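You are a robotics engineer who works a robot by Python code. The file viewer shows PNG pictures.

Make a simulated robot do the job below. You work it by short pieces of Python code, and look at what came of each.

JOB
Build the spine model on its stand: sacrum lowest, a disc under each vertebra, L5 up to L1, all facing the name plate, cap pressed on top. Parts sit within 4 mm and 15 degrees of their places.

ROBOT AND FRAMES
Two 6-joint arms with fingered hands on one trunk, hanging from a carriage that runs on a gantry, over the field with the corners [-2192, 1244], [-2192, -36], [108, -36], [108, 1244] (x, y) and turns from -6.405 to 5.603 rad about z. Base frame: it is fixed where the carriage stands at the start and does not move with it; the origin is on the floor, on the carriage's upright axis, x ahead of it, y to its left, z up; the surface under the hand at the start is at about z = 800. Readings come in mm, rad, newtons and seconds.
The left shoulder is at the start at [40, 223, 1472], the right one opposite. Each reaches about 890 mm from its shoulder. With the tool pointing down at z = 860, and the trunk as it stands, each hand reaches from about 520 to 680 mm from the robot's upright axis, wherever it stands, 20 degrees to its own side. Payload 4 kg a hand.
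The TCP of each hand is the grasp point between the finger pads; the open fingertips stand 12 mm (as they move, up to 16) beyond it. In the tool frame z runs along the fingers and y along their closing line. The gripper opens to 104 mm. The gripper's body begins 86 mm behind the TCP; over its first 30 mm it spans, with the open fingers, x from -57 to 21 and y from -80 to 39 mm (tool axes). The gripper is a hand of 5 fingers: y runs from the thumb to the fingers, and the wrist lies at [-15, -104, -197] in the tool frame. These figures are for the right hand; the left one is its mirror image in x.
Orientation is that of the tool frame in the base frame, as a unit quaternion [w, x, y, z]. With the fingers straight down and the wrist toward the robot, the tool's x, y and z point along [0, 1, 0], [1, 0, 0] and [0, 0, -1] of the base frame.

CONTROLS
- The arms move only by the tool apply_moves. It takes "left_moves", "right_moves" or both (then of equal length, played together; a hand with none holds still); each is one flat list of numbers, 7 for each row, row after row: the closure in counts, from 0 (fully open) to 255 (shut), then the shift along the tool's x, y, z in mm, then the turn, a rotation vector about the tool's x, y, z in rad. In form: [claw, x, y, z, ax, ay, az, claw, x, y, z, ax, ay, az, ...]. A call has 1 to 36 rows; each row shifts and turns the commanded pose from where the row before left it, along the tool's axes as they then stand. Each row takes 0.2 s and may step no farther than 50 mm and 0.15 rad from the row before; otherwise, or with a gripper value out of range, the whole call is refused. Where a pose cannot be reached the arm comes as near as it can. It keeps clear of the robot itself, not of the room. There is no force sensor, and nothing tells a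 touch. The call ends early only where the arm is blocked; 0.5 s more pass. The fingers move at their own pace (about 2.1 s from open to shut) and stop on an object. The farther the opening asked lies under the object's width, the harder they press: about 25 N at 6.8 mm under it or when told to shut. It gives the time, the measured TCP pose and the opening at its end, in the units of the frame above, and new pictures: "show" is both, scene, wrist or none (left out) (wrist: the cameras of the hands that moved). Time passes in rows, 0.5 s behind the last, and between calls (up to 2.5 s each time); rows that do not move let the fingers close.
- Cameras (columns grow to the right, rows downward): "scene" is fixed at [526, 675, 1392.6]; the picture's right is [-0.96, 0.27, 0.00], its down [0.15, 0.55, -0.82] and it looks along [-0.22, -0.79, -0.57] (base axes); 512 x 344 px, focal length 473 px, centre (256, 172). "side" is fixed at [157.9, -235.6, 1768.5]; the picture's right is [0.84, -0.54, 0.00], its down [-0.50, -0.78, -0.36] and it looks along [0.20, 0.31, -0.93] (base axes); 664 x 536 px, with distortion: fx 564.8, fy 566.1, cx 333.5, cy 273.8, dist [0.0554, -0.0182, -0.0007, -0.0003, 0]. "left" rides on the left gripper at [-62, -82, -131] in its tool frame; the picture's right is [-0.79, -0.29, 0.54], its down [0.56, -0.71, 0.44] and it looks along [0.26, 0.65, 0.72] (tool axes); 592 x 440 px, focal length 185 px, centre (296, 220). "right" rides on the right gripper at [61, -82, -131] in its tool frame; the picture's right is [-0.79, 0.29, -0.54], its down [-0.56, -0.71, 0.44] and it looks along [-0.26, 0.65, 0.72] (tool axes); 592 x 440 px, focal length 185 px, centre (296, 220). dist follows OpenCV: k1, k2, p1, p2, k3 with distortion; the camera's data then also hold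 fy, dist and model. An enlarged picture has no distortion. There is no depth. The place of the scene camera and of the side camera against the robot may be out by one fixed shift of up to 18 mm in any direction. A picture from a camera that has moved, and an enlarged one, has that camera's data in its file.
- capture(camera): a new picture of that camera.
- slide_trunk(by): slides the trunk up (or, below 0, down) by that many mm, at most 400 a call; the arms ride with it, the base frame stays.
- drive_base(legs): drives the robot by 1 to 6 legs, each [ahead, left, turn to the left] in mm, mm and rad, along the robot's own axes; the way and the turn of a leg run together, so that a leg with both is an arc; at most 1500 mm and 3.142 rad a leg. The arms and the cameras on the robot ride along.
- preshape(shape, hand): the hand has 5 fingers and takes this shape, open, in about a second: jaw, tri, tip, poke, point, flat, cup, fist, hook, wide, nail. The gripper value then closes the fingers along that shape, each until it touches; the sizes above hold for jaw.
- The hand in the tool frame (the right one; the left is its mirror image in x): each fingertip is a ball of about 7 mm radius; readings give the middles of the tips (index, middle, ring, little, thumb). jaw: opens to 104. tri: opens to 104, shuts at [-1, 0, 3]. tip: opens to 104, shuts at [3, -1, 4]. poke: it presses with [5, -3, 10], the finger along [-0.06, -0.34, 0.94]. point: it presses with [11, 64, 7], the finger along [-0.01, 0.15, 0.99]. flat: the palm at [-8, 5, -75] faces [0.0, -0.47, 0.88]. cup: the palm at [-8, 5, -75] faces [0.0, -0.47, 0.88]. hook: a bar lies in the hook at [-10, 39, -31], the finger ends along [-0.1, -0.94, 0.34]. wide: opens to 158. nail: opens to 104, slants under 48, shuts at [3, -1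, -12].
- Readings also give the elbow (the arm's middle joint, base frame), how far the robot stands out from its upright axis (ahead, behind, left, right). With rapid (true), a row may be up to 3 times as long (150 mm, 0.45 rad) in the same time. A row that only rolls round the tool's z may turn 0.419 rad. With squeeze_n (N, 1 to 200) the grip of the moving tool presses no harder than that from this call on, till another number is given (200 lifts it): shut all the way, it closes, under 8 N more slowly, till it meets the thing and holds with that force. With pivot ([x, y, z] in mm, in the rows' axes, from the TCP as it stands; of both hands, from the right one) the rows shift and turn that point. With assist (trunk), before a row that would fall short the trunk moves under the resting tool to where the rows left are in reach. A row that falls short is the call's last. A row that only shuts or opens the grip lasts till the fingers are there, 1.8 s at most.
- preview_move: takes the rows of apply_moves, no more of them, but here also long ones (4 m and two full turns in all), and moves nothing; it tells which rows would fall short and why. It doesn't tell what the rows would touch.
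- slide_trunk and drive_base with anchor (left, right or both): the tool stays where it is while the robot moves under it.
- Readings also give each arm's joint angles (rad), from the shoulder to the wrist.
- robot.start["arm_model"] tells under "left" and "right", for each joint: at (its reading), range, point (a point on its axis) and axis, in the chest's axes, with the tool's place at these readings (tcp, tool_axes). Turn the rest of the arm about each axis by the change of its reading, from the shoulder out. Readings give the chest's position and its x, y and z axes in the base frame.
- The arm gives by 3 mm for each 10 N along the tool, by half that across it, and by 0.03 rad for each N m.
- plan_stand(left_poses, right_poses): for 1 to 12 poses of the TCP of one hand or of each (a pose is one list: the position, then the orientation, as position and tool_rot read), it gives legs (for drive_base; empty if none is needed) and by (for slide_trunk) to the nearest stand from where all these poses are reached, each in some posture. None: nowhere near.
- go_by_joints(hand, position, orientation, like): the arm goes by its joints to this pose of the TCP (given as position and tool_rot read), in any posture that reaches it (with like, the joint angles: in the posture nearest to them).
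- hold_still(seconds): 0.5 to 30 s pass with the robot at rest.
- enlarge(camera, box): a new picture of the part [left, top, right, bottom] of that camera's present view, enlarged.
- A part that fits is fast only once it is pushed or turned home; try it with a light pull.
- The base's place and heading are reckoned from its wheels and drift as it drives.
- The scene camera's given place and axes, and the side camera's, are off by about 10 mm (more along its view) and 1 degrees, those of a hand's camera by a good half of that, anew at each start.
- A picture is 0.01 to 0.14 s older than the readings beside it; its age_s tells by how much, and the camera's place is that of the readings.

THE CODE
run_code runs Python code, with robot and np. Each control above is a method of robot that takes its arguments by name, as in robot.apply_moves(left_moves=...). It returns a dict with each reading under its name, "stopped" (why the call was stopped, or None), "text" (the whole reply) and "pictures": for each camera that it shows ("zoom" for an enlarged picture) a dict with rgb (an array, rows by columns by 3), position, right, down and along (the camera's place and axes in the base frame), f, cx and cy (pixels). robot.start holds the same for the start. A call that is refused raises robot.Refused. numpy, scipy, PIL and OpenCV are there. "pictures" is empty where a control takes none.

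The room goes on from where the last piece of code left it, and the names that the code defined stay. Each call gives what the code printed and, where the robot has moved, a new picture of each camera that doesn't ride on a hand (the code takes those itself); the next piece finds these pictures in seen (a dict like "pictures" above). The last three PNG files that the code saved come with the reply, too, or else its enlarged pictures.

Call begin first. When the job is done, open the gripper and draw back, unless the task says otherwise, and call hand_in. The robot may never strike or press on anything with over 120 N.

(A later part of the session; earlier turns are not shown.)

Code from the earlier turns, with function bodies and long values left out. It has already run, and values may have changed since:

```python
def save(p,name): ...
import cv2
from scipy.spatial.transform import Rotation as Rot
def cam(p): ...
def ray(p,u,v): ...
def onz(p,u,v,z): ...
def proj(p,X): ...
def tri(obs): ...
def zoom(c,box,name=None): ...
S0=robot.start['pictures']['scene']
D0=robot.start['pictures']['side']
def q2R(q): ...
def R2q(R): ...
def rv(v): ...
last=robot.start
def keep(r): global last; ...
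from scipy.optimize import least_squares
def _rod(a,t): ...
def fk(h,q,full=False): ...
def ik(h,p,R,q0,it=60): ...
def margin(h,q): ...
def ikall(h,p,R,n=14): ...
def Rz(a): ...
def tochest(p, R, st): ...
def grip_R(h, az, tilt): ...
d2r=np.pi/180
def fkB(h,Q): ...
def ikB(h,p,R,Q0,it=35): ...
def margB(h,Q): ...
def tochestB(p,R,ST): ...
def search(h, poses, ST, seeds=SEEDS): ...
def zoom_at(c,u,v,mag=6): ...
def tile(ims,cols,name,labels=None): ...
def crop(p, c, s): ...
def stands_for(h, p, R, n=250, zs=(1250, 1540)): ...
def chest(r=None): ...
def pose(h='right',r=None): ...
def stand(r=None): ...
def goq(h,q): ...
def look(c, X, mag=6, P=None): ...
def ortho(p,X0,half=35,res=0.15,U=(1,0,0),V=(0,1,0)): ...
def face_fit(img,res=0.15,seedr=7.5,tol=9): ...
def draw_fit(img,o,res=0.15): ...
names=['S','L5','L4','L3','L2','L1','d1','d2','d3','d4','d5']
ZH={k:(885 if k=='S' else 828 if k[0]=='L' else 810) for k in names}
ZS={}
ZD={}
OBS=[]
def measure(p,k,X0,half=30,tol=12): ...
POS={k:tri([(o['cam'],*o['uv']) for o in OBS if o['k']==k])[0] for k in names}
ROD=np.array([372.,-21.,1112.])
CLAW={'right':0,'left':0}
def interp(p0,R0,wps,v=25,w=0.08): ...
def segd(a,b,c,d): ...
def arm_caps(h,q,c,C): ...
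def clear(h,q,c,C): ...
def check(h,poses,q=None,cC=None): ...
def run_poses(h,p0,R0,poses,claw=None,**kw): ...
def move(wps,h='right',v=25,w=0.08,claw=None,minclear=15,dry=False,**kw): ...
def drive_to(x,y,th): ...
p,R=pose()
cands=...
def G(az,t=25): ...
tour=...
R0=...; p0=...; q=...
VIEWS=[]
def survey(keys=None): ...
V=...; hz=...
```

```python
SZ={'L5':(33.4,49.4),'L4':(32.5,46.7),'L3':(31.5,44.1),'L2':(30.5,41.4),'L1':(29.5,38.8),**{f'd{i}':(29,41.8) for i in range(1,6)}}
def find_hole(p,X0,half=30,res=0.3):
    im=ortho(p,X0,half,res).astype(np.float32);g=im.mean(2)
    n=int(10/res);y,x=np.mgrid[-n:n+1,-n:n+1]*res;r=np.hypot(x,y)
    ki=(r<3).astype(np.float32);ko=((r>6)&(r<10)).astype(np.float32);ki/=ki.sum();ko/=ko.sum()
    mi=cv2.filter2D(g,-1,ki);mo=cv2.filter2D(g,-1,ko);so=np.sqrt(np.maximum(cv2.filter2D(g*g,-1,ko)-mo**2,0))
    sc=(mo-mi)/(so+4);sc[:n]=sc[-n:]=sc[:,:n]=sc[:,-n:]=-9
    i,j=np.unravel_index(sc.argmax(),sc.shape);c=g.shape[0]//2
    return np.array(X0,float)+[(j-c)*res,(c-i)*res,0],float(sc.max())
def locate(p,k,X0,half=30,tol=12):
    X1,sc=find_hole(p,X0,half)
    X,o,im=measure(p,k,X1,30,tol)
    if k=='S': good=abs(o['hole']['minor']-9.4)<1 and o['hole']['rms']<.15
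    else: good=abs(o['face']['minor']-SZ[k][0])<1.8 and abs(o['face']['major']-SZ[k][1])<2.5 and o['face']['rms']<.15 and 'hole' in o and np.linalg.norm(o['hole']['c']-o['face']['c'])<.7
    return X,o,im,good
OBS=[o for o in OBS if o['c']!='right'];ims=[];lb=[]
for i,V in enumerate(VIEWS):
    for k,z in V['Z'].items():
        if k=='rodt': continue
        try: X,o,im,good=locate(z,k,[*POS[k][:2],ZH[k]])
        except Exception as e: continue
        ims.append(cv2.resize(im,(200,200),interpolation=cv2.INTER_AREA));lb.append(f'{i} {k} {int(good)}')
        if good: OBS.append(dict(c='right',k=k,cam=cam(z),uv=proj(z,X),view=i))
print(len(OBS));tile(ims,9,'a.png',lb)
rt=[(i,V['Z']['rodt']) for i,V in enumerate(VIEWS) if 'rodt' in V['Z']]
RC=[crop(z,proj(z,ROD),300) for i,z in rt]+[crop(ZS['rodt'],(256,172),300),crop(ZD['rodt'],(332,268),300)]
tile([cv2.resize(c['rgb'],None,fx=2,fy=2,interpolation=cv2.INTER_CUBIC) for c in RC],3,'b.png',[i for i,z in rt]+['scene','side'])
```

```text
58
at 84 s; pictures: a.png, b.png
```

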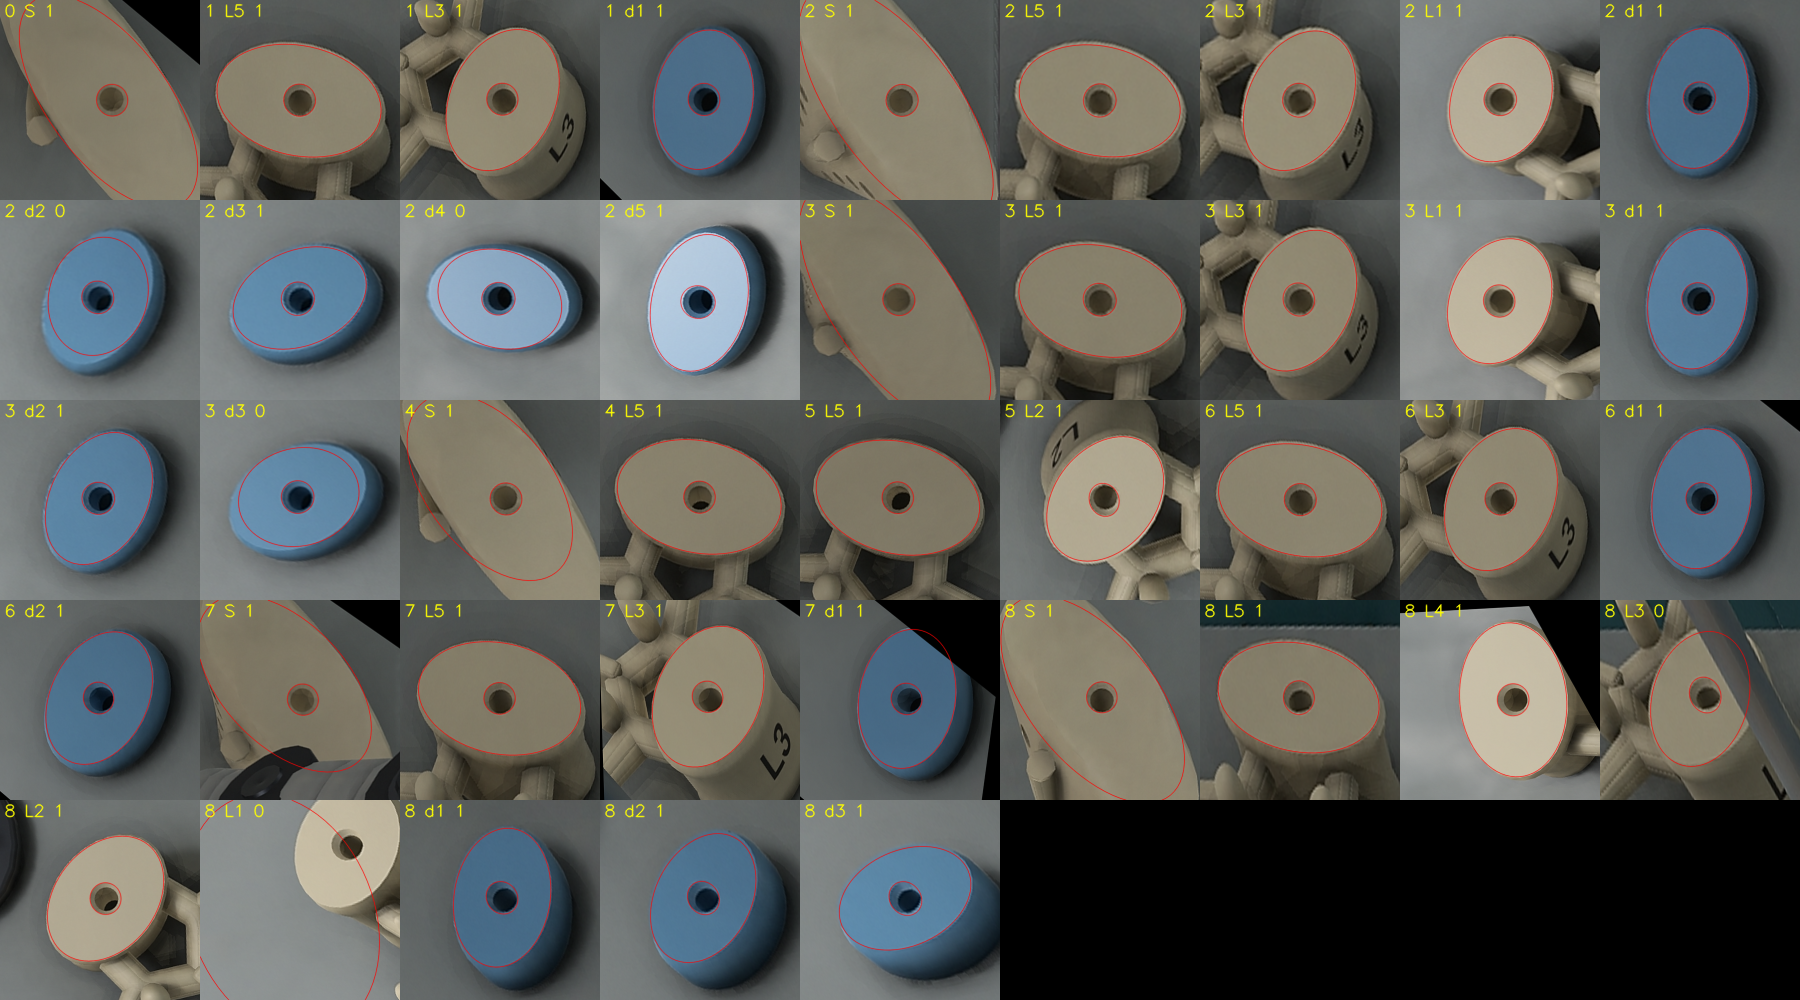

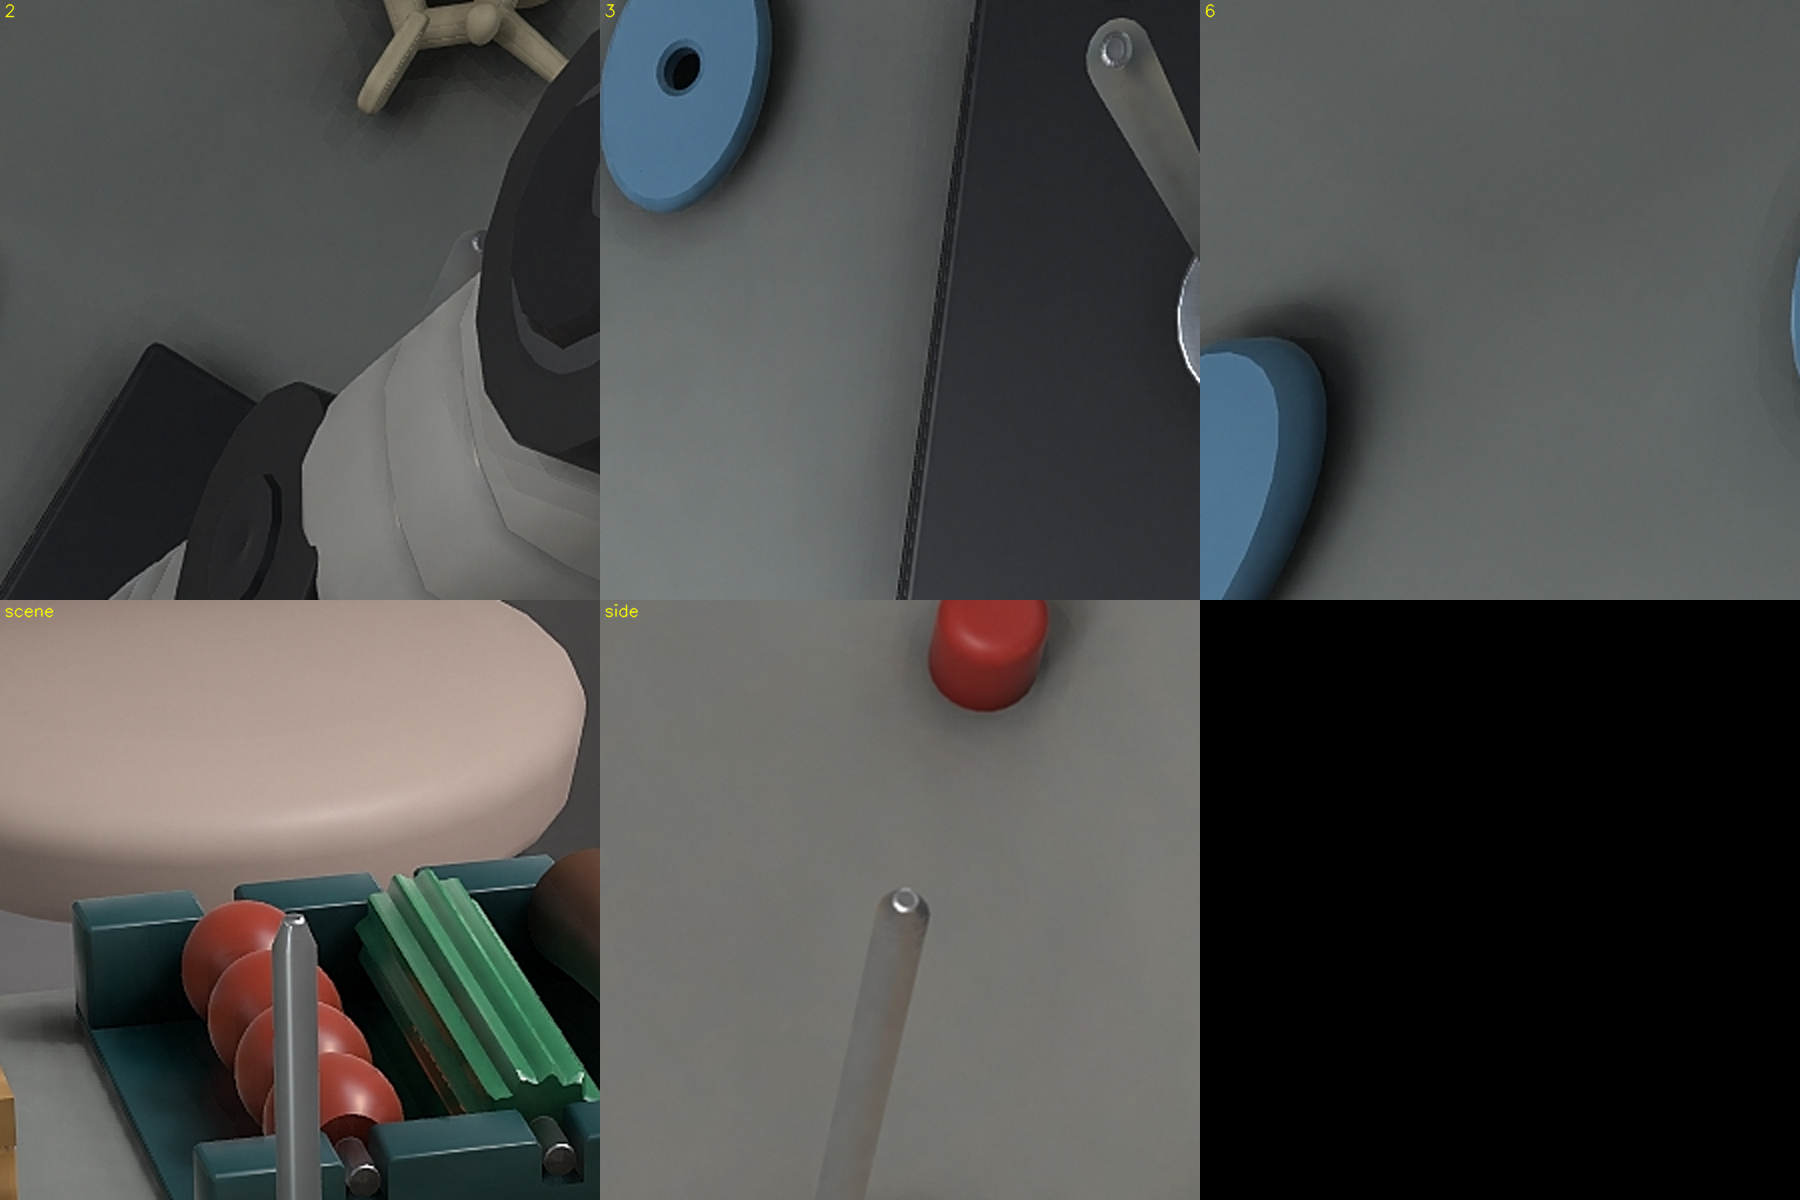

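```python
def adj(c,d):
    # apply a correction given in the camera's own axes (3 mm, 3 rad)
    B=np.column_stack([c['right'],c['down'],c['along']]);B=Rot.from_matrix(B).as_matrix()
    q=dict(c);q['position']=np.array(c['position'])+B@d[:3];B=B@rv(d[3:6]);q['right'],q['down'],q['along']=B.T;return q
def adj_pose(c,piv,d):
    Rr=rv(d[3:]);q=dict(c);q['position']=piv+Rr@(c['position']-piv)+d[:3]
    for a in('right','down','along'): q[a]=Rr@c[a]
    return q
OBS=[o for o in OBS if o['k']!='rodt']
OBS+=[dict(c='right',k='rodt',cam=cam(RC[1]),uv=np.array([1116.5-600,49.5])/2,view=3),
      dict(c='scene',k='rodt',cam=cam(RC[3]),uv=np.array([294.5,917-600])/2),dict(c='side',k='rodt',cam=cam(RC[4]),uv=np.array([906-600,900.5-600])/2)]
def BA(OBS,VIEWS,verbose=True):
    keys=sorted({o['k'] for o in OBS});nv=len(VIEWS)
    X0=np.array([POS.get(k,ROD) for k in keys]);nk=len(keys)
    def unpack(x): return x[:nk*3].reshape(-1,3),dict(scene=x[nk*3:nk*3+6],side=x[nk*3+6:nk*3+12],right=x[nk*3+12:nk*3+18]),x[nk*3+18:].reshape(-1,6)
    def res(x,raw=False):
        X,Cc,Vd=unpack(x);out=[]
        for o in OBS:
            c=adj(o['cam'],Cc[o['c']])
            if o['c']=='right': c=adj_pose(c,VIEWS[o['view']]['pose'][0],Vd[o['view']])
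            Xk=X[keys.index(o['k'])];out.append((proj(c,Xk)-o['uv'])/c['f']*((Xk-c['position'])@c['along']))
        if raw: return np.array(out)
        dz=np.array([X[keys.index(f'd{i}'),2] for i in range(1,6)])
        return np.r_[np.ravel(out)/0.15,(Vd/([.7]*3+[.003]*3)).ravel(),Cc['scene']/([20]*3+[.03]*3),Cc['side']/([20]*3+[.03]*3),Cc['right']/([6]*3+[.012]*3),(dz-dz.mean())/.1]
    s=least_squares(res,np.r_[X0.ravel(),np.zeros(18+6*nv)],x_scale='jac',loss='soft_l1',f_scale=2)
    X,Cc,Vd=unpack(s.x);cov=np.linalg.inv(s.jac.T@s.jac);sd=np.sqrt(np.diag(cov))
    if verbose:
        for i,k in enumerate(keys): print(k,X[i],sd[3*i:3*i+3])
        for i,(k,v) in enumerate(Cc.items()): print(k,v[:3],v[3:]*1000,sd[nk*3+6*i:nk*3+6*i+3],sd[nk*3+6*i+3:nk*3+6*i+6]*1000)
        print(np.c_[Vd[:,:3],Vd[:,3:]*1000]);e=np.linalg.norm(res(s.x,True),axis=1);print('res rms',np.sqrt((e**2).mean()),'max',e.max(),OBS[e.argmax()]['k'],OBS[e.argmax()]['c'])
    return dict(zip(keys,X)),Cc,Vd
PB,CAL,VD=BA(OBS,VIEWS)
```

```text
L1 [161.77 -16.29 824.77] [1.42 1.33 2.11]
L2 [ 460.16 -162.14  824.59] [0.82 0.89 2.09]
L3 [260.48 195.   824.27] [1.43 1.29 2.12]
L4 [ 317.91 -202.81  824.61] [1.1  1.13 2.08]
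L5 [381.63 193.32 824.34] [1.23 1.09 2.1 ]
S [525.03 -25.19 883.72] [0.74 0.74 1.97]
d1 [276.37  45.02 808.71] [1.2  1.09 2.13]
d2 [186.96  76.25 808.74] [1.43 1.31 2.13]
d3 [116.58 108.89 808.74] [1.65 1.5  2.14]
d4 [ 166.32 -139.22  808.73] [1.41 1.38 2.13]
d5 [  99.18 -176.16  808.73] [1.6  1.58 2.13]
rodt [ 387.62  -11.43 1111.13] [0.92 0.89 1.66]
scene [ -9.93 -10.3   -6.59] [-16.05  -8.75 -15.4 ] [2.41 1.72 2.25] [0.85 2.5  2.09]
side [  0.73 -13.57 -16.68] [-0.45  1.3  -7.32] [1.9  2.03 2.35] [1.79 1.79 2.8 ]
right [-1.99  0.33 -7.96] [-1.22 -1.6  -2.44] [0.91 1.34 1.25] [1.71 2.36 2.46]
[[ 0.11  0.18 -0.01  1.01 -0.61 -0.03]
 [ 0.49 -0.12  0.61  1.9   0.49 -1.12]
 [-0.01  0.53  0.11 -0.71  0.8   0.22]
 [ 0.07 -0.36 -0.16 -1.71  0.07  0.7 ]
 [-0.26  0.1  -0.2   0.75  1.52 -0.4 ]
 [ 0.06 -0.    0.13 -0.53 -0.29  1.98]
 [-1.07 -0.17 -1.24 -0.15 -3.53  0.49]
 [ 0.67  0.3  -0.56 -0.56  2.57 -1.18]
 [-0.2  -0.46  1.34  1.42 -3.12  0.42]]
res rms 0.24580849504295782 max 1.3222264777184132 d2 right
at 84 s; pictures: none, as the robot has not moved
```

```python
def fix(p,c):
    return adj(p,CAL[c])
POS.update(PB);ROD=PB['rodt'].copy()
for k in names: ZH[k]=POS[k][2]
def grid(im,res,step=10,off=(0,0),col=(255,255,0)):
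    im=im.copy();n=im.shape[0];c=n//2;ov=im.copy()
    for t in np.arange(-200,201,step):
        x=int(round(c+t/res))
        if 0<=x<n:
            cv2.line(ov,(x,0),(x,n),col,1);cv2.line(ov,(0,x),(n,x),col,1)
            cv2.putText(im,f'{t+off[0]:.0f}',(x+2,n-4),0,.38,col,1,cv2.LINE_AA);cv2.putText(im,f'{-t+off[1]:.0f}',(2,x-2),0,.38,col,1,cv2.LINE_AA)
            cv2.putText(ov,f'{t+off[0]:.0f}',(x+2,n-4),0,.38,col,1,cv2.LINE_AA);cv2.putText(ov,f'{-t+off[1]:.0f}',(2,x-2),0,.38,col,1,cv2.LINE_AA)
    return cv2.addWeighted(ov,.3,im,.7,0)
def elev(p,X0,half,res,az=None):
    # vertical plane through X0, facing the camera (or facing azimuth az)
    d=p['position']-X0
    a=np.arctan2(d[1],d[0]) if az is None else az
    return grid(ortho(p,X0,half,res,U=(-np.sin(a),np.cos(a),0),V=(0,0,1)),res,off=(0,X0[2]))
def gam(im,g=.6): return (255*(im/255.)**g).astype(np.uint8)
AZ={}
for k in names:
    X,o,_=measure(fix(ZD[k],'side'),k,POS[k],50 if k=='S' else 30);AZ[k]=o['face']['az'];print(k,X,round(o['face']['az'],1),round(o['face']['minor'],1),round(o['face']['major'],1))
move([([520,-130,1100],G(-30)),([560,-60,1200],G(-60))],v=35,w=.12)
Sc=fix(S0,'scene');Sd=fix(D0,'side')
zs=fix(zoom_at('scene',*proj(Sc,[388,-11,820]),4),'scene');zd=fix(zoom_at('side',374,310,5),'side')
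a=gam(grid(ortho(fix(D0,'side'),[388,-11,818],80,.25),.25,off=(388,-11)));b=gam(grid(ortho(zs,[388,-11,818],80,.25),.25,off=(388,-11)))
c=gam(elev(zs,np.array([*ROD[:2],820]),40,.125))
d=elev(fix(zoom_at('scene',*proj(Sc,POS['S']-[0,0,40]),5),'scene'),np.array([*POS['S'][:2],850]),64,.2)
e=elev(fix(ZS['L5'],'scene'),np.array([*POS['L5'][:2],820]),48,.15)
f=grid(ortho(fix(ZD['S'],'side'),POS['S'],64,.2,U=Rz(-56*d2r)[:,0],V=Rz(-56*d2r)[:,1]),.2)
tile([a,b,c,d,e,f],3,'a.png')
```

```text
S [525.06 -25.28 883.72] 31.7 34.7 93.9
L5 [381.74 193.36 824.34] 77.5 34.0 50.7
L4 [ 317.96 -202.62  824.61] 5.2 33.3 47.7
L3 [260.54 195.17 824.27] -23.6 32.2 45.1
L2 [ 460.1  -162.09  824.59] -37.7 31.2 42.4
L1 [161.75 -16.4  824.77] -24.0 30.3 39.7
d1 [276.35  44.86 808.71] -9.3 29.8 42.8
d2 [187.03  76.22 808.74] -27.3 29.6 42.8
d3 [116.42 108.7  808.74] -66.5 29.6 42.9
d4 [ 166.3  -139.21  808.73] 80.5 29.6 42.7
d5 [  99.17 -176.11  808.73] -13.4 29.6 42.5
at [ 560.9  -58.5 1200.7] err [0.9 1.5 0.7] rot 0.0078 open 96.0 mg 0.42 chestz 1462.0
at 89 s; pictures: scene, side, a.png
```

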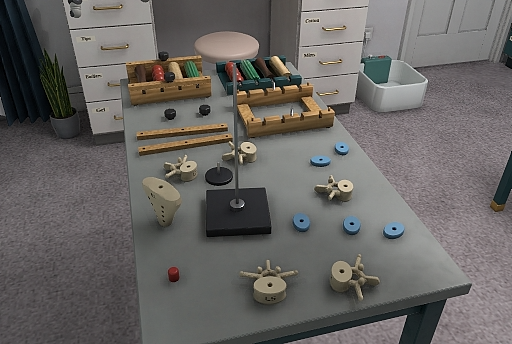

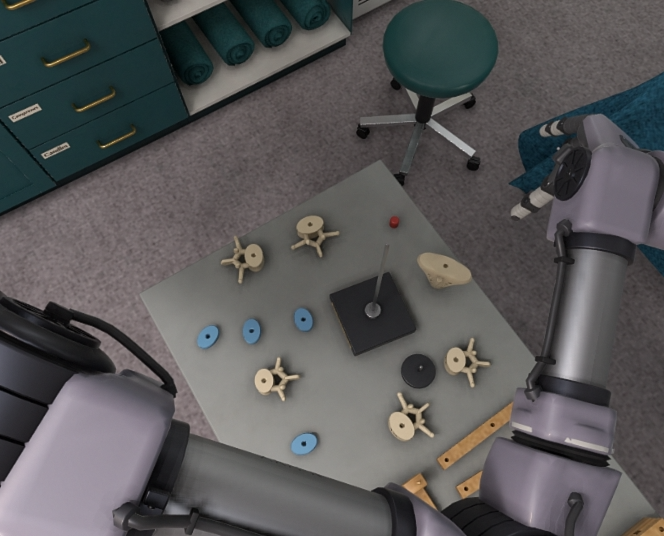

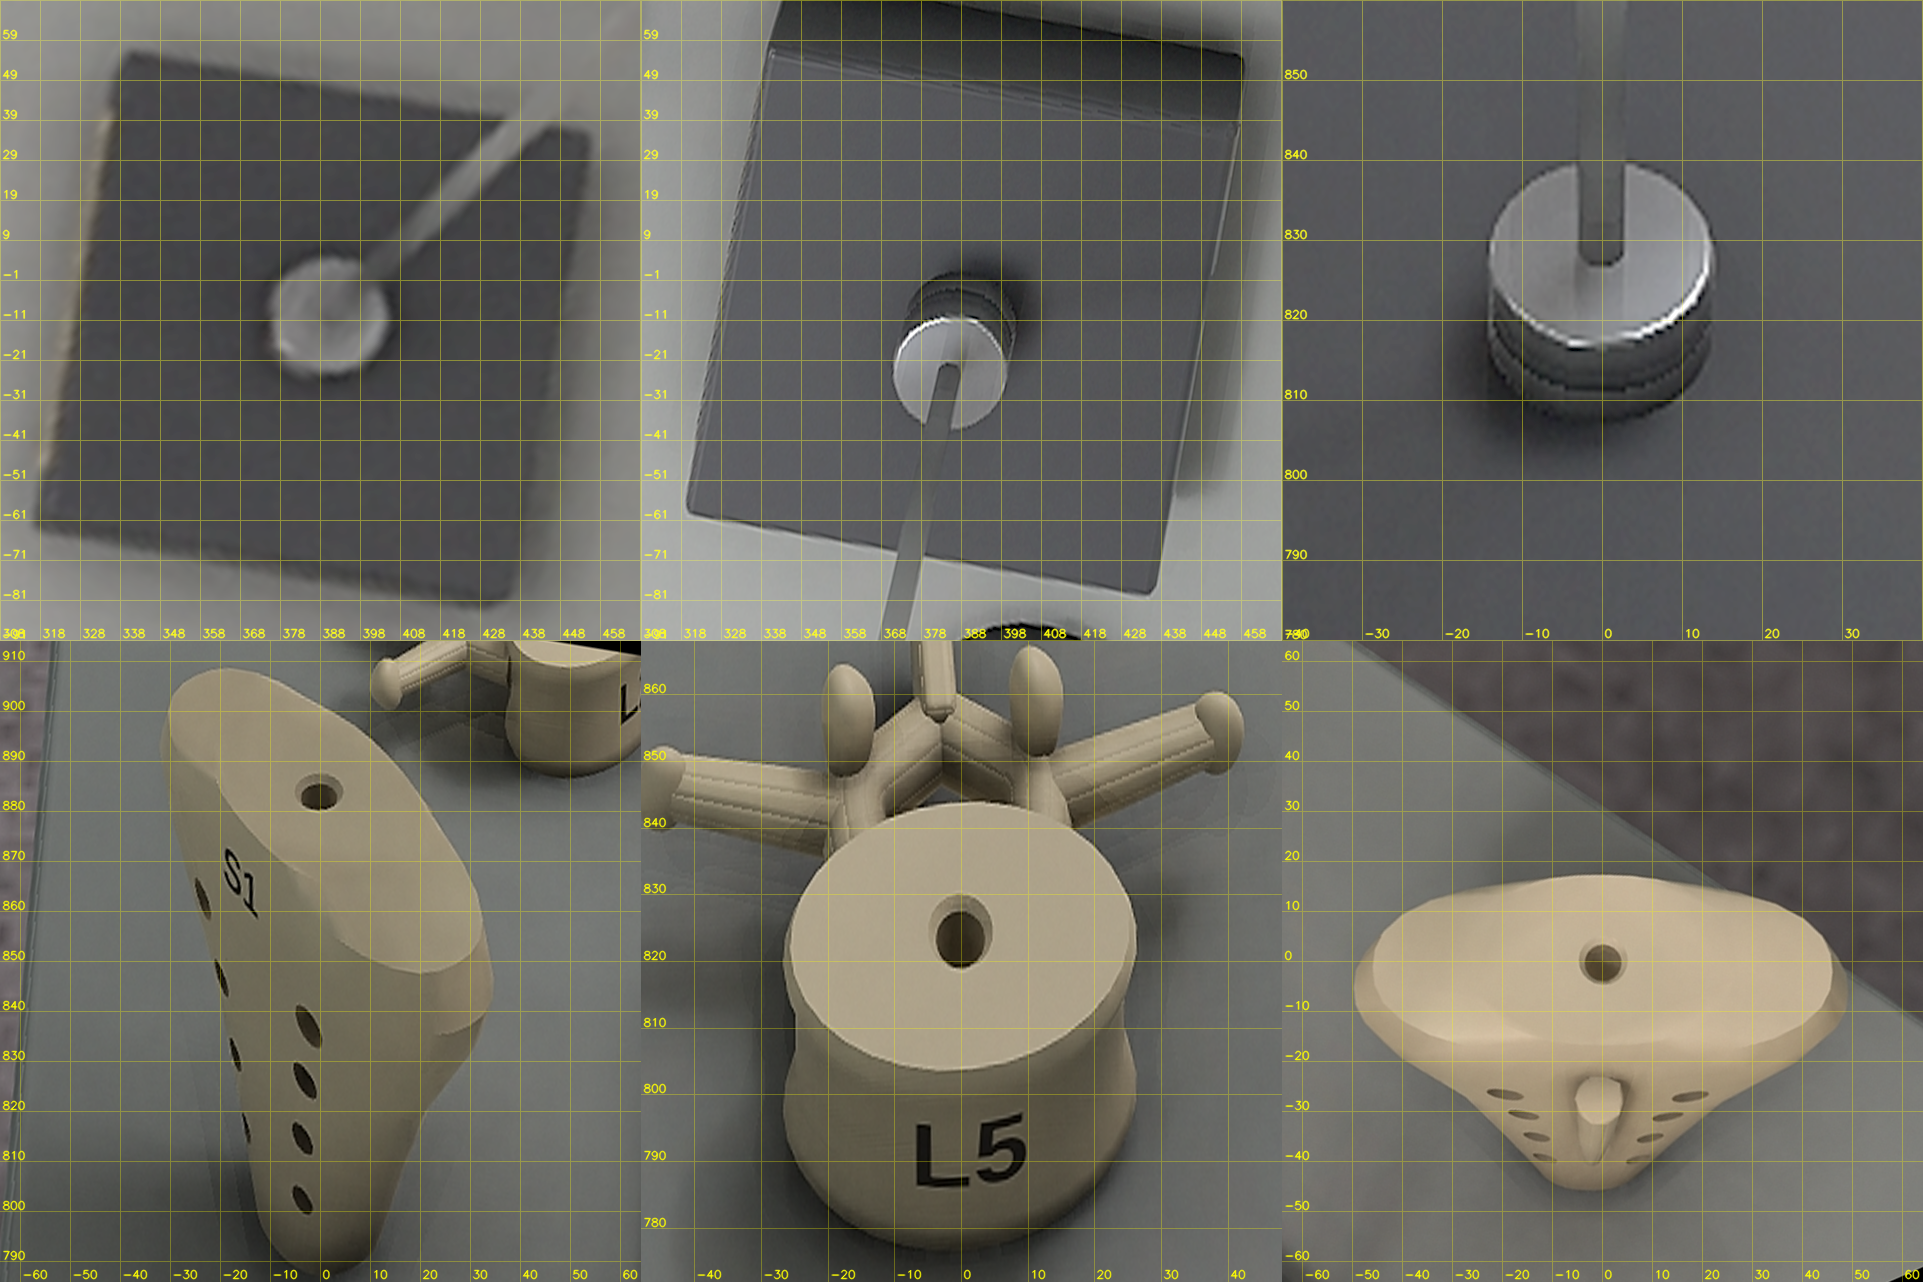

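```python
FR={'S':34.0,'L5':77.5,'L4':185.2,'L3':-23.6,'L2':142.3,'L1':156.0}
TARGET=169.8
def local(k,X): return Rz(FR[k]*d2r).T@(X-POS[k])
def t2(k,a,b):
    X,e=tri([(fix(ZS[k],'scene'),*a),(fix(ZD[k],'side'),*b)]);return local(k,X),e
print('L5 art',t2('L5',(309,88),(319,374)),t2('L5',(200,90),(410,346)))
print('L5 trans tip',t2('L5',(415,105),(231,407)),t2('L5',(94,113),(497,321)))
print('L3 art',t2('L3',(882-512,228),(883-664,235)),t2('L3',(878-512,145),(892-664,324)))
print('L3 trans',t2('L3',(878-512,324),(878-664,157)),t2('L3',(870-512,78),(907-664,417)))
print('L2 art',t2('L2',(159,530-344),(1102-664,756-536)),t2('L2',(200,487-344),(1102-664,858-536)))
print('L2 trans',t2('L2',(126,581-344),(1093-664,678-536)),t2('L2',(236,463-344),(1093-664,945-536)))
ims=[]
for i in (2,4,7,8):
    z=VIEWS[i]['Z']['S'];ims.append(z['rgb'])
tile(ims,2,'a.png')
z=fix(VIEWS[8]['Z']['S'],'right')
save(elev(z,POS['S']-[0,0,40],60,.15,az=(34-90)*d2r),'b.png')
```

```text
L5 art (array([-32.29,  15.03,  -1.39]), [0.1, 0.1]) (array([-32.71, -15.08,  -1.58]), [0.1, 0.1])
L5 trans tip (array([-30.88,  44.33,  -7.69]), [0.2, 0.2]) (array([-31.  , -44.64,  -7.82]), [0.1, 0.1])
L3 art (array([-31.17,  15.12,  -1.8 ]), [0.0, 0.0]) (array([-30.98, -15.19,  -1.83]), [0.1, 0.1])
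L3 trans (array([-30.44,  44.26,  -6.38]), [0.4, 0.4]) (array([-29.83, -44.87,  -5.8 ]), [0.0, 0.0])
L2 art (array([-30.2 , -14.87,  -1.4 ]), [0.2, 0.2]) (array([-30.57,  15.02,  -1.54]), [0.0, 0.0])
L2 trans (array([-29.03, -39.77,  -7.14]), [0.1, 0.1]) (array([-29.39,  39.37,  -5.66]), [0.4, 0.4])
Traceback (most recent call last):
  File "code20", line 18, in <module>
    save(elev(z,POS['S']-[0,0,40],60,.15,az=(34-90)*d2r),'b.png')
    ~~~~^^^^^^^^^^^^^^^^^^^^^^^^^^^^^^^^^^^^^^^^^^^^^^^^^^^^^^^^^
  File "code1", line 9, in save
    Image.fromarray(p['rgb']).save(name)
                    ~^^^^^^^
IndexError: only integers, slices (`:`), ellipsis (`...`), numpy.newaxis (`None`) and integer or boolean arrays are valid indices
at 89 s; pictures: a.png
```

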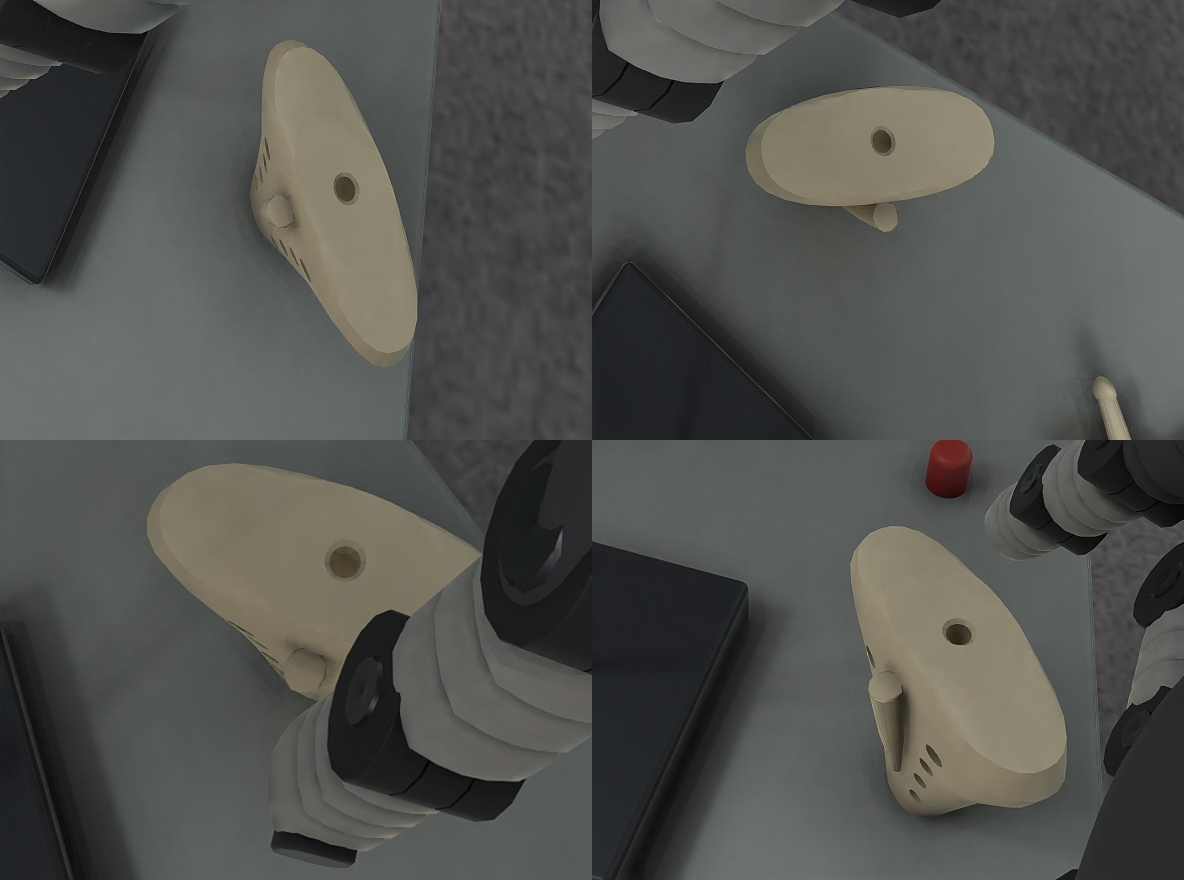

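```python
def vcam(i,k):
    return adj_pose(fix(VIEWS[i]['Z'][k],'right'),VIEWS[i]['pose'][0],VD[i])
X,e=tri([(vcam(2,'S'),280,211),(vcam(4,'S'),885-592,217),(vcam(7,'S'),306,667-440),(vcam(8,'S'),886-592,686-440)])
print('crest top',local('S',X),e)
z=vcam(8,'S')
a=elev(z,POS['S']-[0,0,40],60,.2,az=(34-90)*d2r)
b=elev(vcam(8,'S'),POS['S']-[0,0,40]+Rz(34*d2r)@[-15,0,0],60,.2,az=(34-180)*d2r)
c=elev(fix(zoom_at('scene',*proj(Sc,POS['S']-[0,0,40]),5),'scene'),POS['S']-[0,0,40]+Rz(34*d2r)@[15,0,0],60,.2,az=34*d2r)
tile([a,b,c],3,'a.png')
```

```text
crest top [-21.98   0.47 -13.27] [0.2, 0.3, 0.6, 0.1]
at 91 s; pictures: a.png
```

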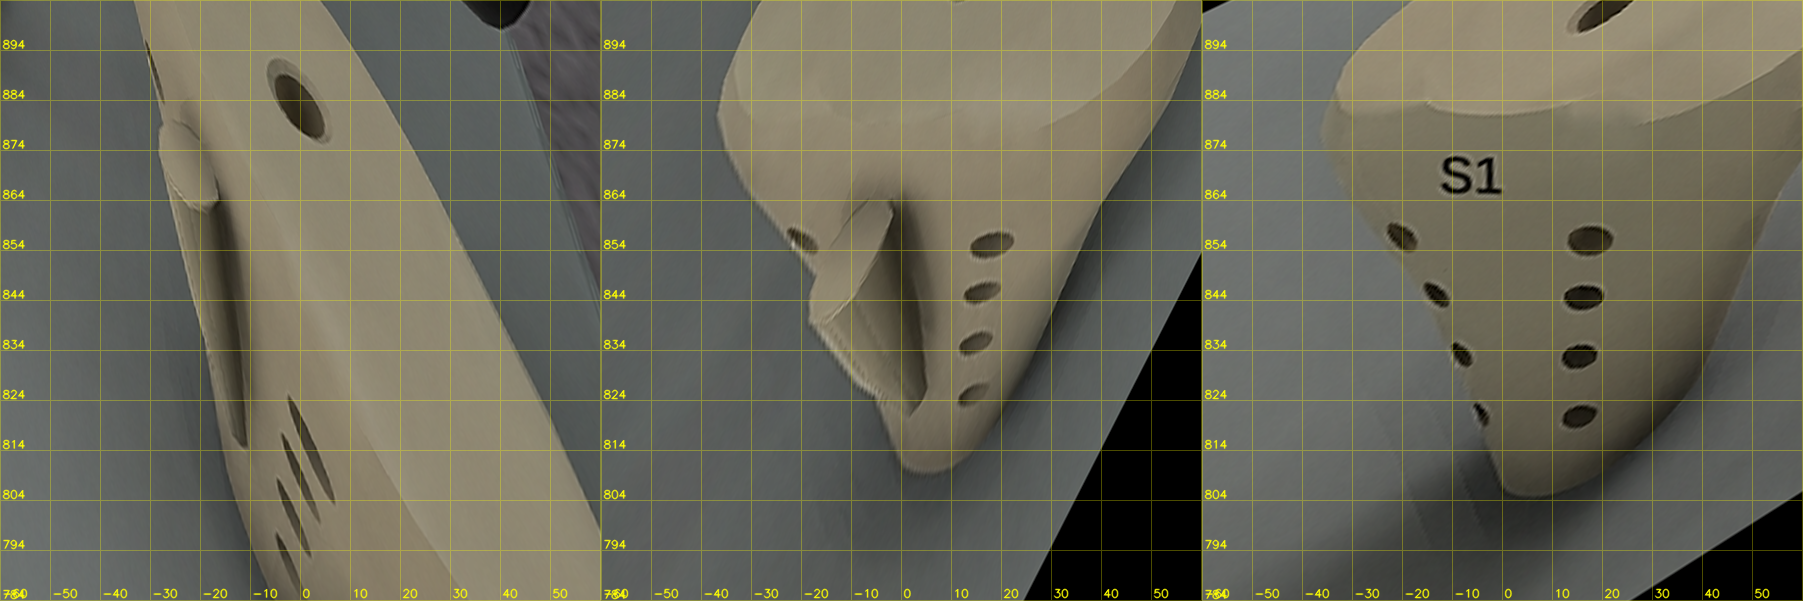

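```python
def uaz(a): return np.array([np.cos(a*d2r),np.sin(a*d2r),0])
def snap(X,mags=(4,4,3),name='a.png',cams=('scene','side','right')):
    out={}
    for c,m in zip(cams,mags):
        P=fix(robot.capture(camera=c)['pictures'][c],c);Xc=X if c!='right' else W2O(X)
        out[c]=fix(zoom_at(c,*proj(P,Xc),m),c)
    if name: tile([out[c]['rgb'] for c in cams],3,name,cams)
    return out
OFF=np.zeros(3)   # world -> odometry frame: rotation OFF[2] about the rod, then shift OFF[:2]
def W2O(X): return Rz(OFF[2])@(np.array(X,float)-[*ROD[:2],0])+[ROD[0]+OFF[0],ROD[1]+OFF[1],0]
def O2W(X): return Rz(-OFF[2])@(np.array(X,float)-[ROD[0]+OFF[0],ROD[1]+OFF[1],0])+[*ROD[:2],0]
keep(robot.preshape(shape='tri',hand='right'));CLAW['right']=0
RS=G(-56,20);PG=POS['S']+18*uaz(-56)-[0,0,11];TS=PG-RS@[-.4,-.3,3.5]
print(move([(TS+[0,0,200],RS),(TS,RS)],dry=True))
move([(TS+[0,0,200],RS),(TS+[0,0,35],RS)],claw=110)
print(last['right_fingertips'])
o=snap(POS['S']+[0,0,10],(3,3,2.5))
X,f,im,good=locate(o['right'],'S',POS['S']);print(X,good,POS['S'])
```

```text
check {'ok': True, 'margin': 0.7, 's5': 0.88, 'clear': {'upper': 193, 'fore': 65, 'wrist': 73, 'flange': 42, 'cam': 71, 'palm': 67}, 'q': array([ 0.21,  0.51,  0.  ,  1.12,  1.1 , -0.88, -0.43])}
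{'ok': True, 'margin': 0.7, 's5': 0.88, 'clear': {'upper': 193, 'fore': 65, 'wrist': 73, 'flange': 42, 'cam': 71, 'palm': 67}, 'q': array([ 0.21,  0.51,  0.  ,  1.12,  1.1 , -0.88, -0.43])}
at [534.2 -43.2 913.5] err [-1.6 -2.6  2.4] rot 0.0047 open 58.1 mg 0.7 chestz 1462.1
[[10.1, 36.5, 3.5], [-10.1, 36.4, 3.9], [-25.9, -7.1, -55.0], [-42.0, -9.8, -61.5], [-1.0, -36.8, 3.3]]
[524.92 -25.08 883.72] True [525.03 -25.19 883.72]
at 97 s; pictures: scene, side, a.png
```

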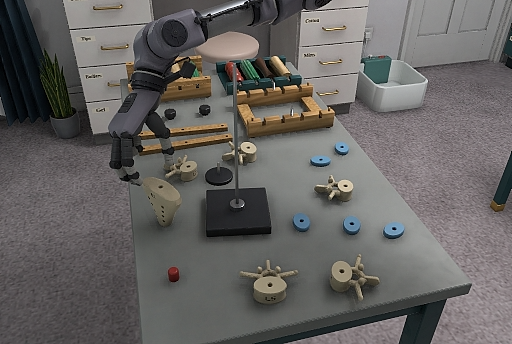

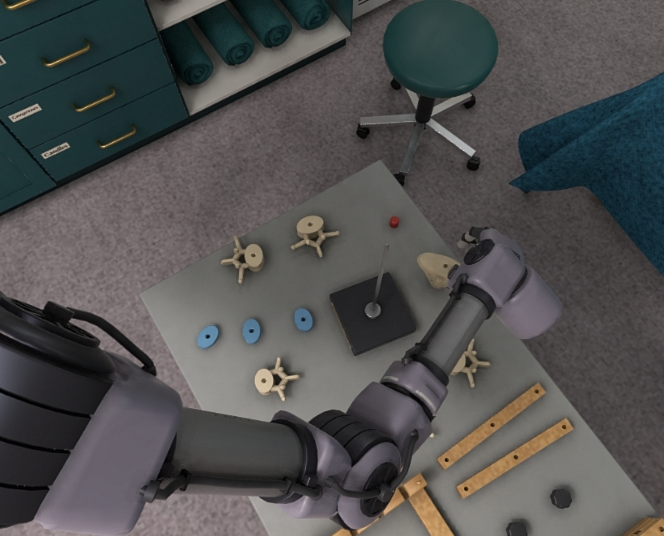

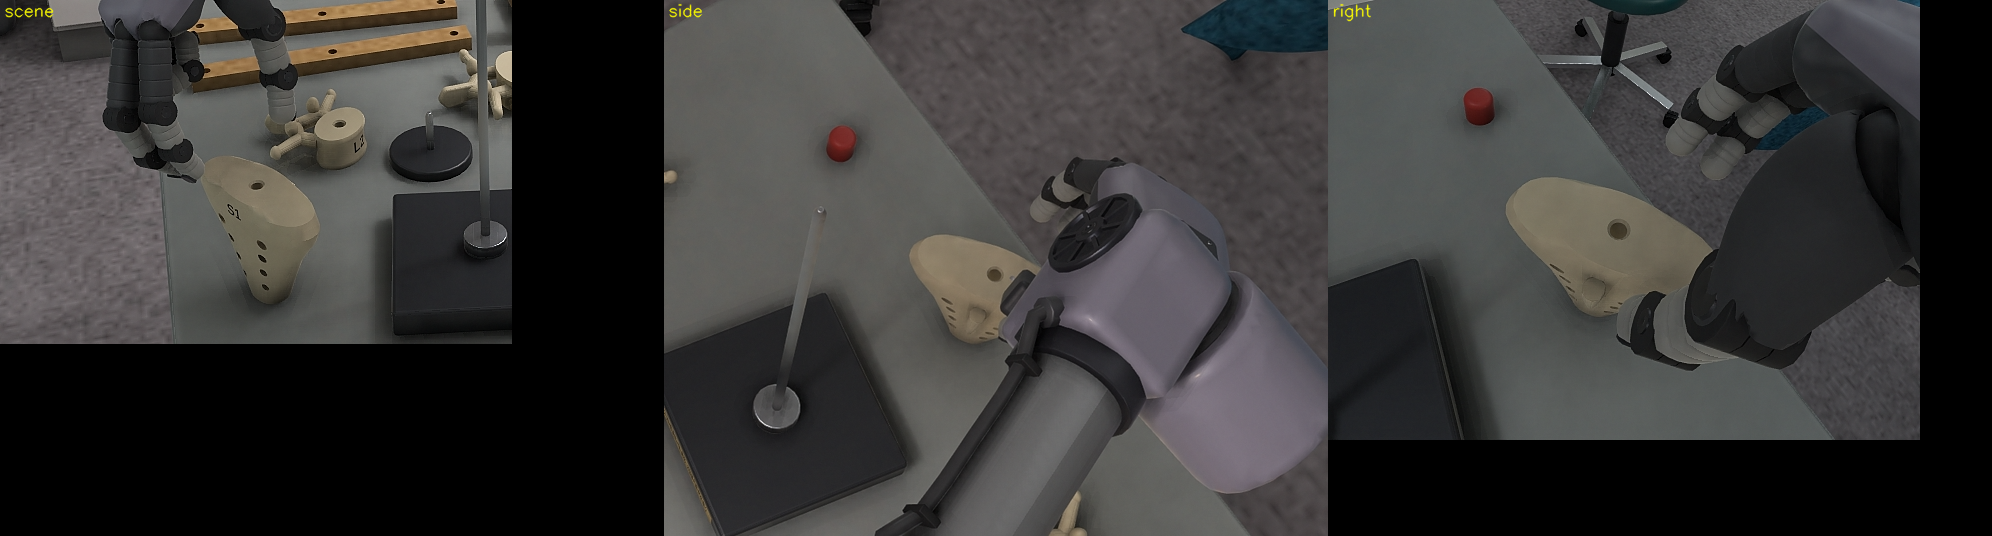

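```python
CMD=list(pose())
def resync():
    global CMD
    CMD=list(pose())
def mv(wps,v=25,w=0.08,claw=None,minclear=15,gain=0.35,quiet=False,**kw):
    # waypoints in the odometry frame; starts from the tracked commanded pose
    global CMD
    p0,R0=CMD;ps=interp(p0,R0,wps,v,w);ck=check('right',ps)
    if not ck['ok'] or min(ck['clear'].values())<minclear:
        print('check',ck);raise RuntimeError('path not ok')
    try: r=run_poses('right',p0,R0,ps,claw,**kw)
    except RuntimeError:
        resync();raise
    p,R=pose();pt,Rt=np.array(wps[-1][0],float),wps[-1][1];e=Rot.from_matrix(R@Rt.T).as_rotvec()
    CMD=[pt+gain*(p-pt),rv(gain*e)@Rt]
    if not quiet: print('at',p,'err',(p-pt).round(1),'rot',(e*1000).round(0),'open',r['right_opening'],'mg',ck['margin'],'cz',r['chest position'][2])
    return r
def rel(d,**kw): return mv([(CMD[0]+np.array(d,float),CMD[1])],**kw)
def claw(c,n=1,**kw):
    CLAW['right']=c
    r=keep(robot.apply_moves(right_moves=[c,0,0,0,0,0,0]*n,**kw));print('open',r['right_opening'],r['right_fingertips']);return r
def tips(P=None):
    p,R=P or CMD;return p+np.array(last['right_fingertips'])@R.T
def overlay(z,Xs,r=7,col=(255,0,0)):
    im=z['rgb'].copy()
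    for X in np.atleast_2d(Xs):
        u,v=proj(z,X);rr=r*z['f']/((X-z['position'])@z['along'])
        cv2.circle(im,(int(u*8-4),int(v*8-4)),int(rr*8),col,1,cv2.LINE_AA,3)
    return im
mv([(TS+[0,0,20],RS)],v=10);mv([(TS+[0,0,8],RS)],v=8);mv([(TS,RS)],v=5)
o=snap(POS['S']+[0,0,-5],(6,6,3),None)
tile([overlay(o[c],tips()[[0,1,4]]) for c in o],3,'a.png')
X,f,im,good=locate(o['right'],'S',POS['S']);print(X,good,POS['S'])
print([local('S',t) for t in tips()[[0,1,4]]])
```

```text
at [535.8 -39.8 894.7] err [-0.   0.8 -1.4] rot [-3.  1. -3.] open 58.1 mg 0.94 cz 1462.1
at [535.4 -39.7 881.9] err [-0.4  0.9 -2.2] rot [ 6. -2.  4.] open 58.1 mg 0.93 cz 1462.1
at [537.4 -40.2 875.1] err [ 1.6  0.4 -1. ] rot [ 4. -1.  5.] open 58.1 mg 0.92 cz 1462.1
[524.65 -24.32 883.72] True [525.03 -25.19 883.72]
[array([37.33, -8.26, -7.73]), array([ 37.27, -27.1 , -15.03]), array([-35.95, -18.89, -11.42])]
at 100 s; pictures: scene, side, a.png
```

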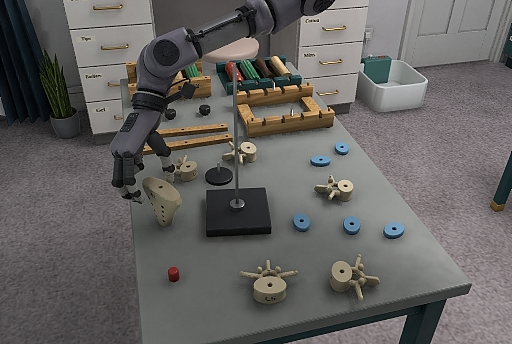

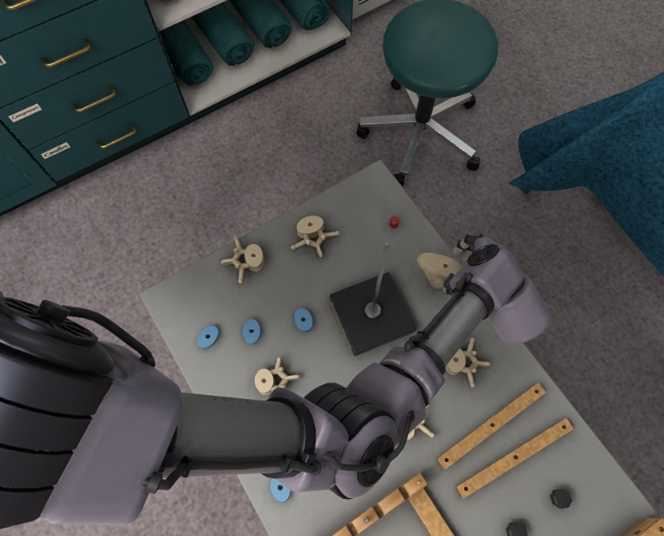

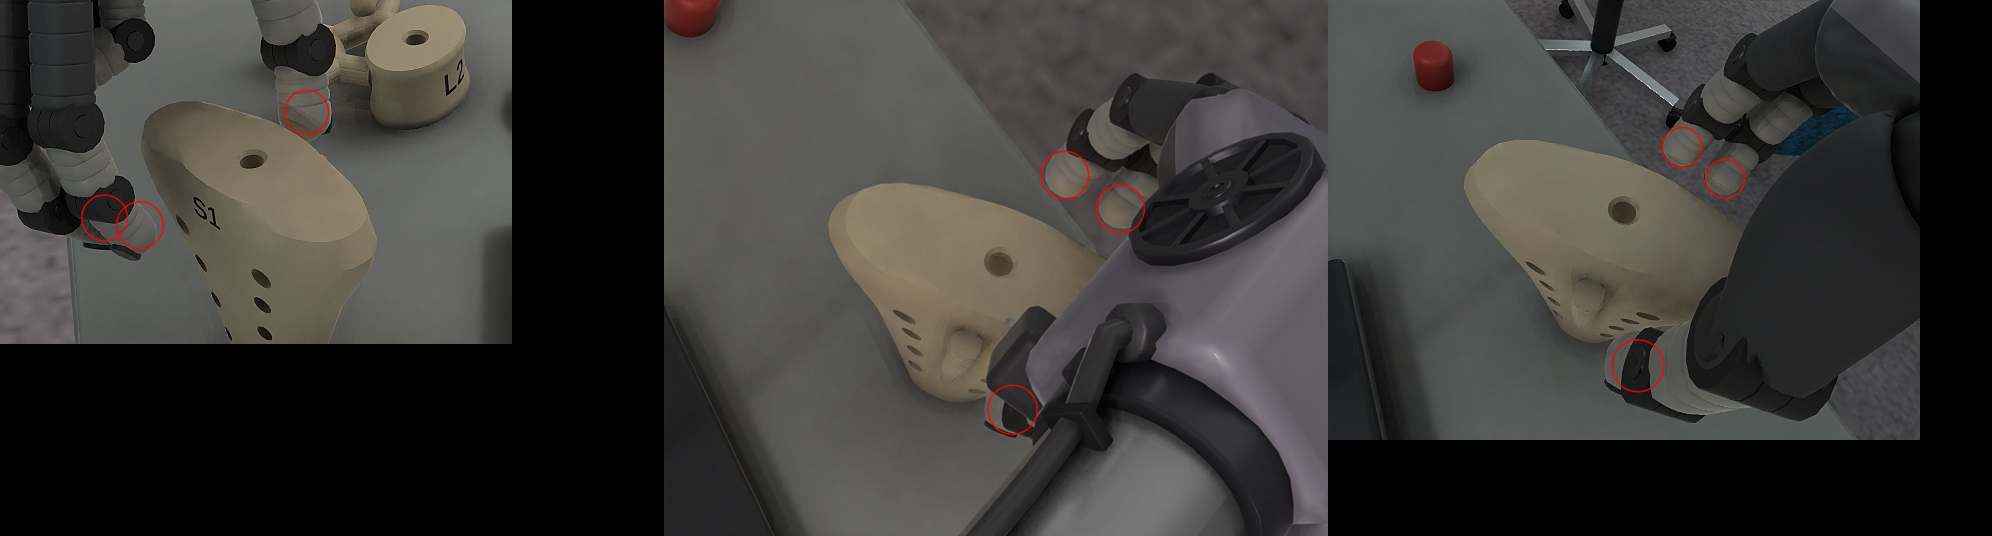

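```python
claw(145)
claw(255,squeeze_n=7)
claw(255,3,squeeze_n=12)
o=snap(POS['S']+[0,0,-15],(5,6,3),None)
tile([overlay(o[c],tips()[[0,1,4]]) for c in o],3,'a.png')
def holeW(o,k,X0,cams=('scene','side','right')):
    obs=[]
    for c in cams:
        try:
            X,f,im,good=locate(o[c],k,X0 if c!='right' else W2O(X0),half=20)
        except Exception as e: print(c,'fail');continue
        print(c,X,good,round(f['face']['az'],1))
        if good: obs.append((o[c],*proj(o[c],X)))
    if len(obs)>1: print('tri',*tri(obs))
holeW(o,'S',POS['S'])
print([local('S',t) for t in tips()[[0,1,4]]])
```

```text
open 44.3 [[7.3, 30.2, 3.9], [-10.2, 28.7, 3.4], [-25.9, -7.1, -55.0], [-41.7, -10.4, -60.8], [0.1, -30.3, 3.0]]
open 31.4 [[7.7, 23.9, 4.3], [-10.4, 21.0, 3.5], [-26.4, -7.4, -55.9], [-41.9, -9.4, -63.2], [0.6, -23.4, 3.3]]
open 29.2 [[7.7, 22.9, 3.9], [-9.4, 20.1, 3.5], [-27.4, -4.8, -65.0], [-43.2, -8.0, -70.1], [0.6, -23.4, 3.3]]
scene fail
side [527.07 -23.32 883.72] False -86.5
right [527.12 -22.28 883.72] True 88.4
[array([ 23.73, -10.4 ,  -8.94]), array([ 20.97, -26.61, -14.43]), array([-22.55, -17.36, -10.86])]
at 104 s; pictures: scene, side, a.png
```

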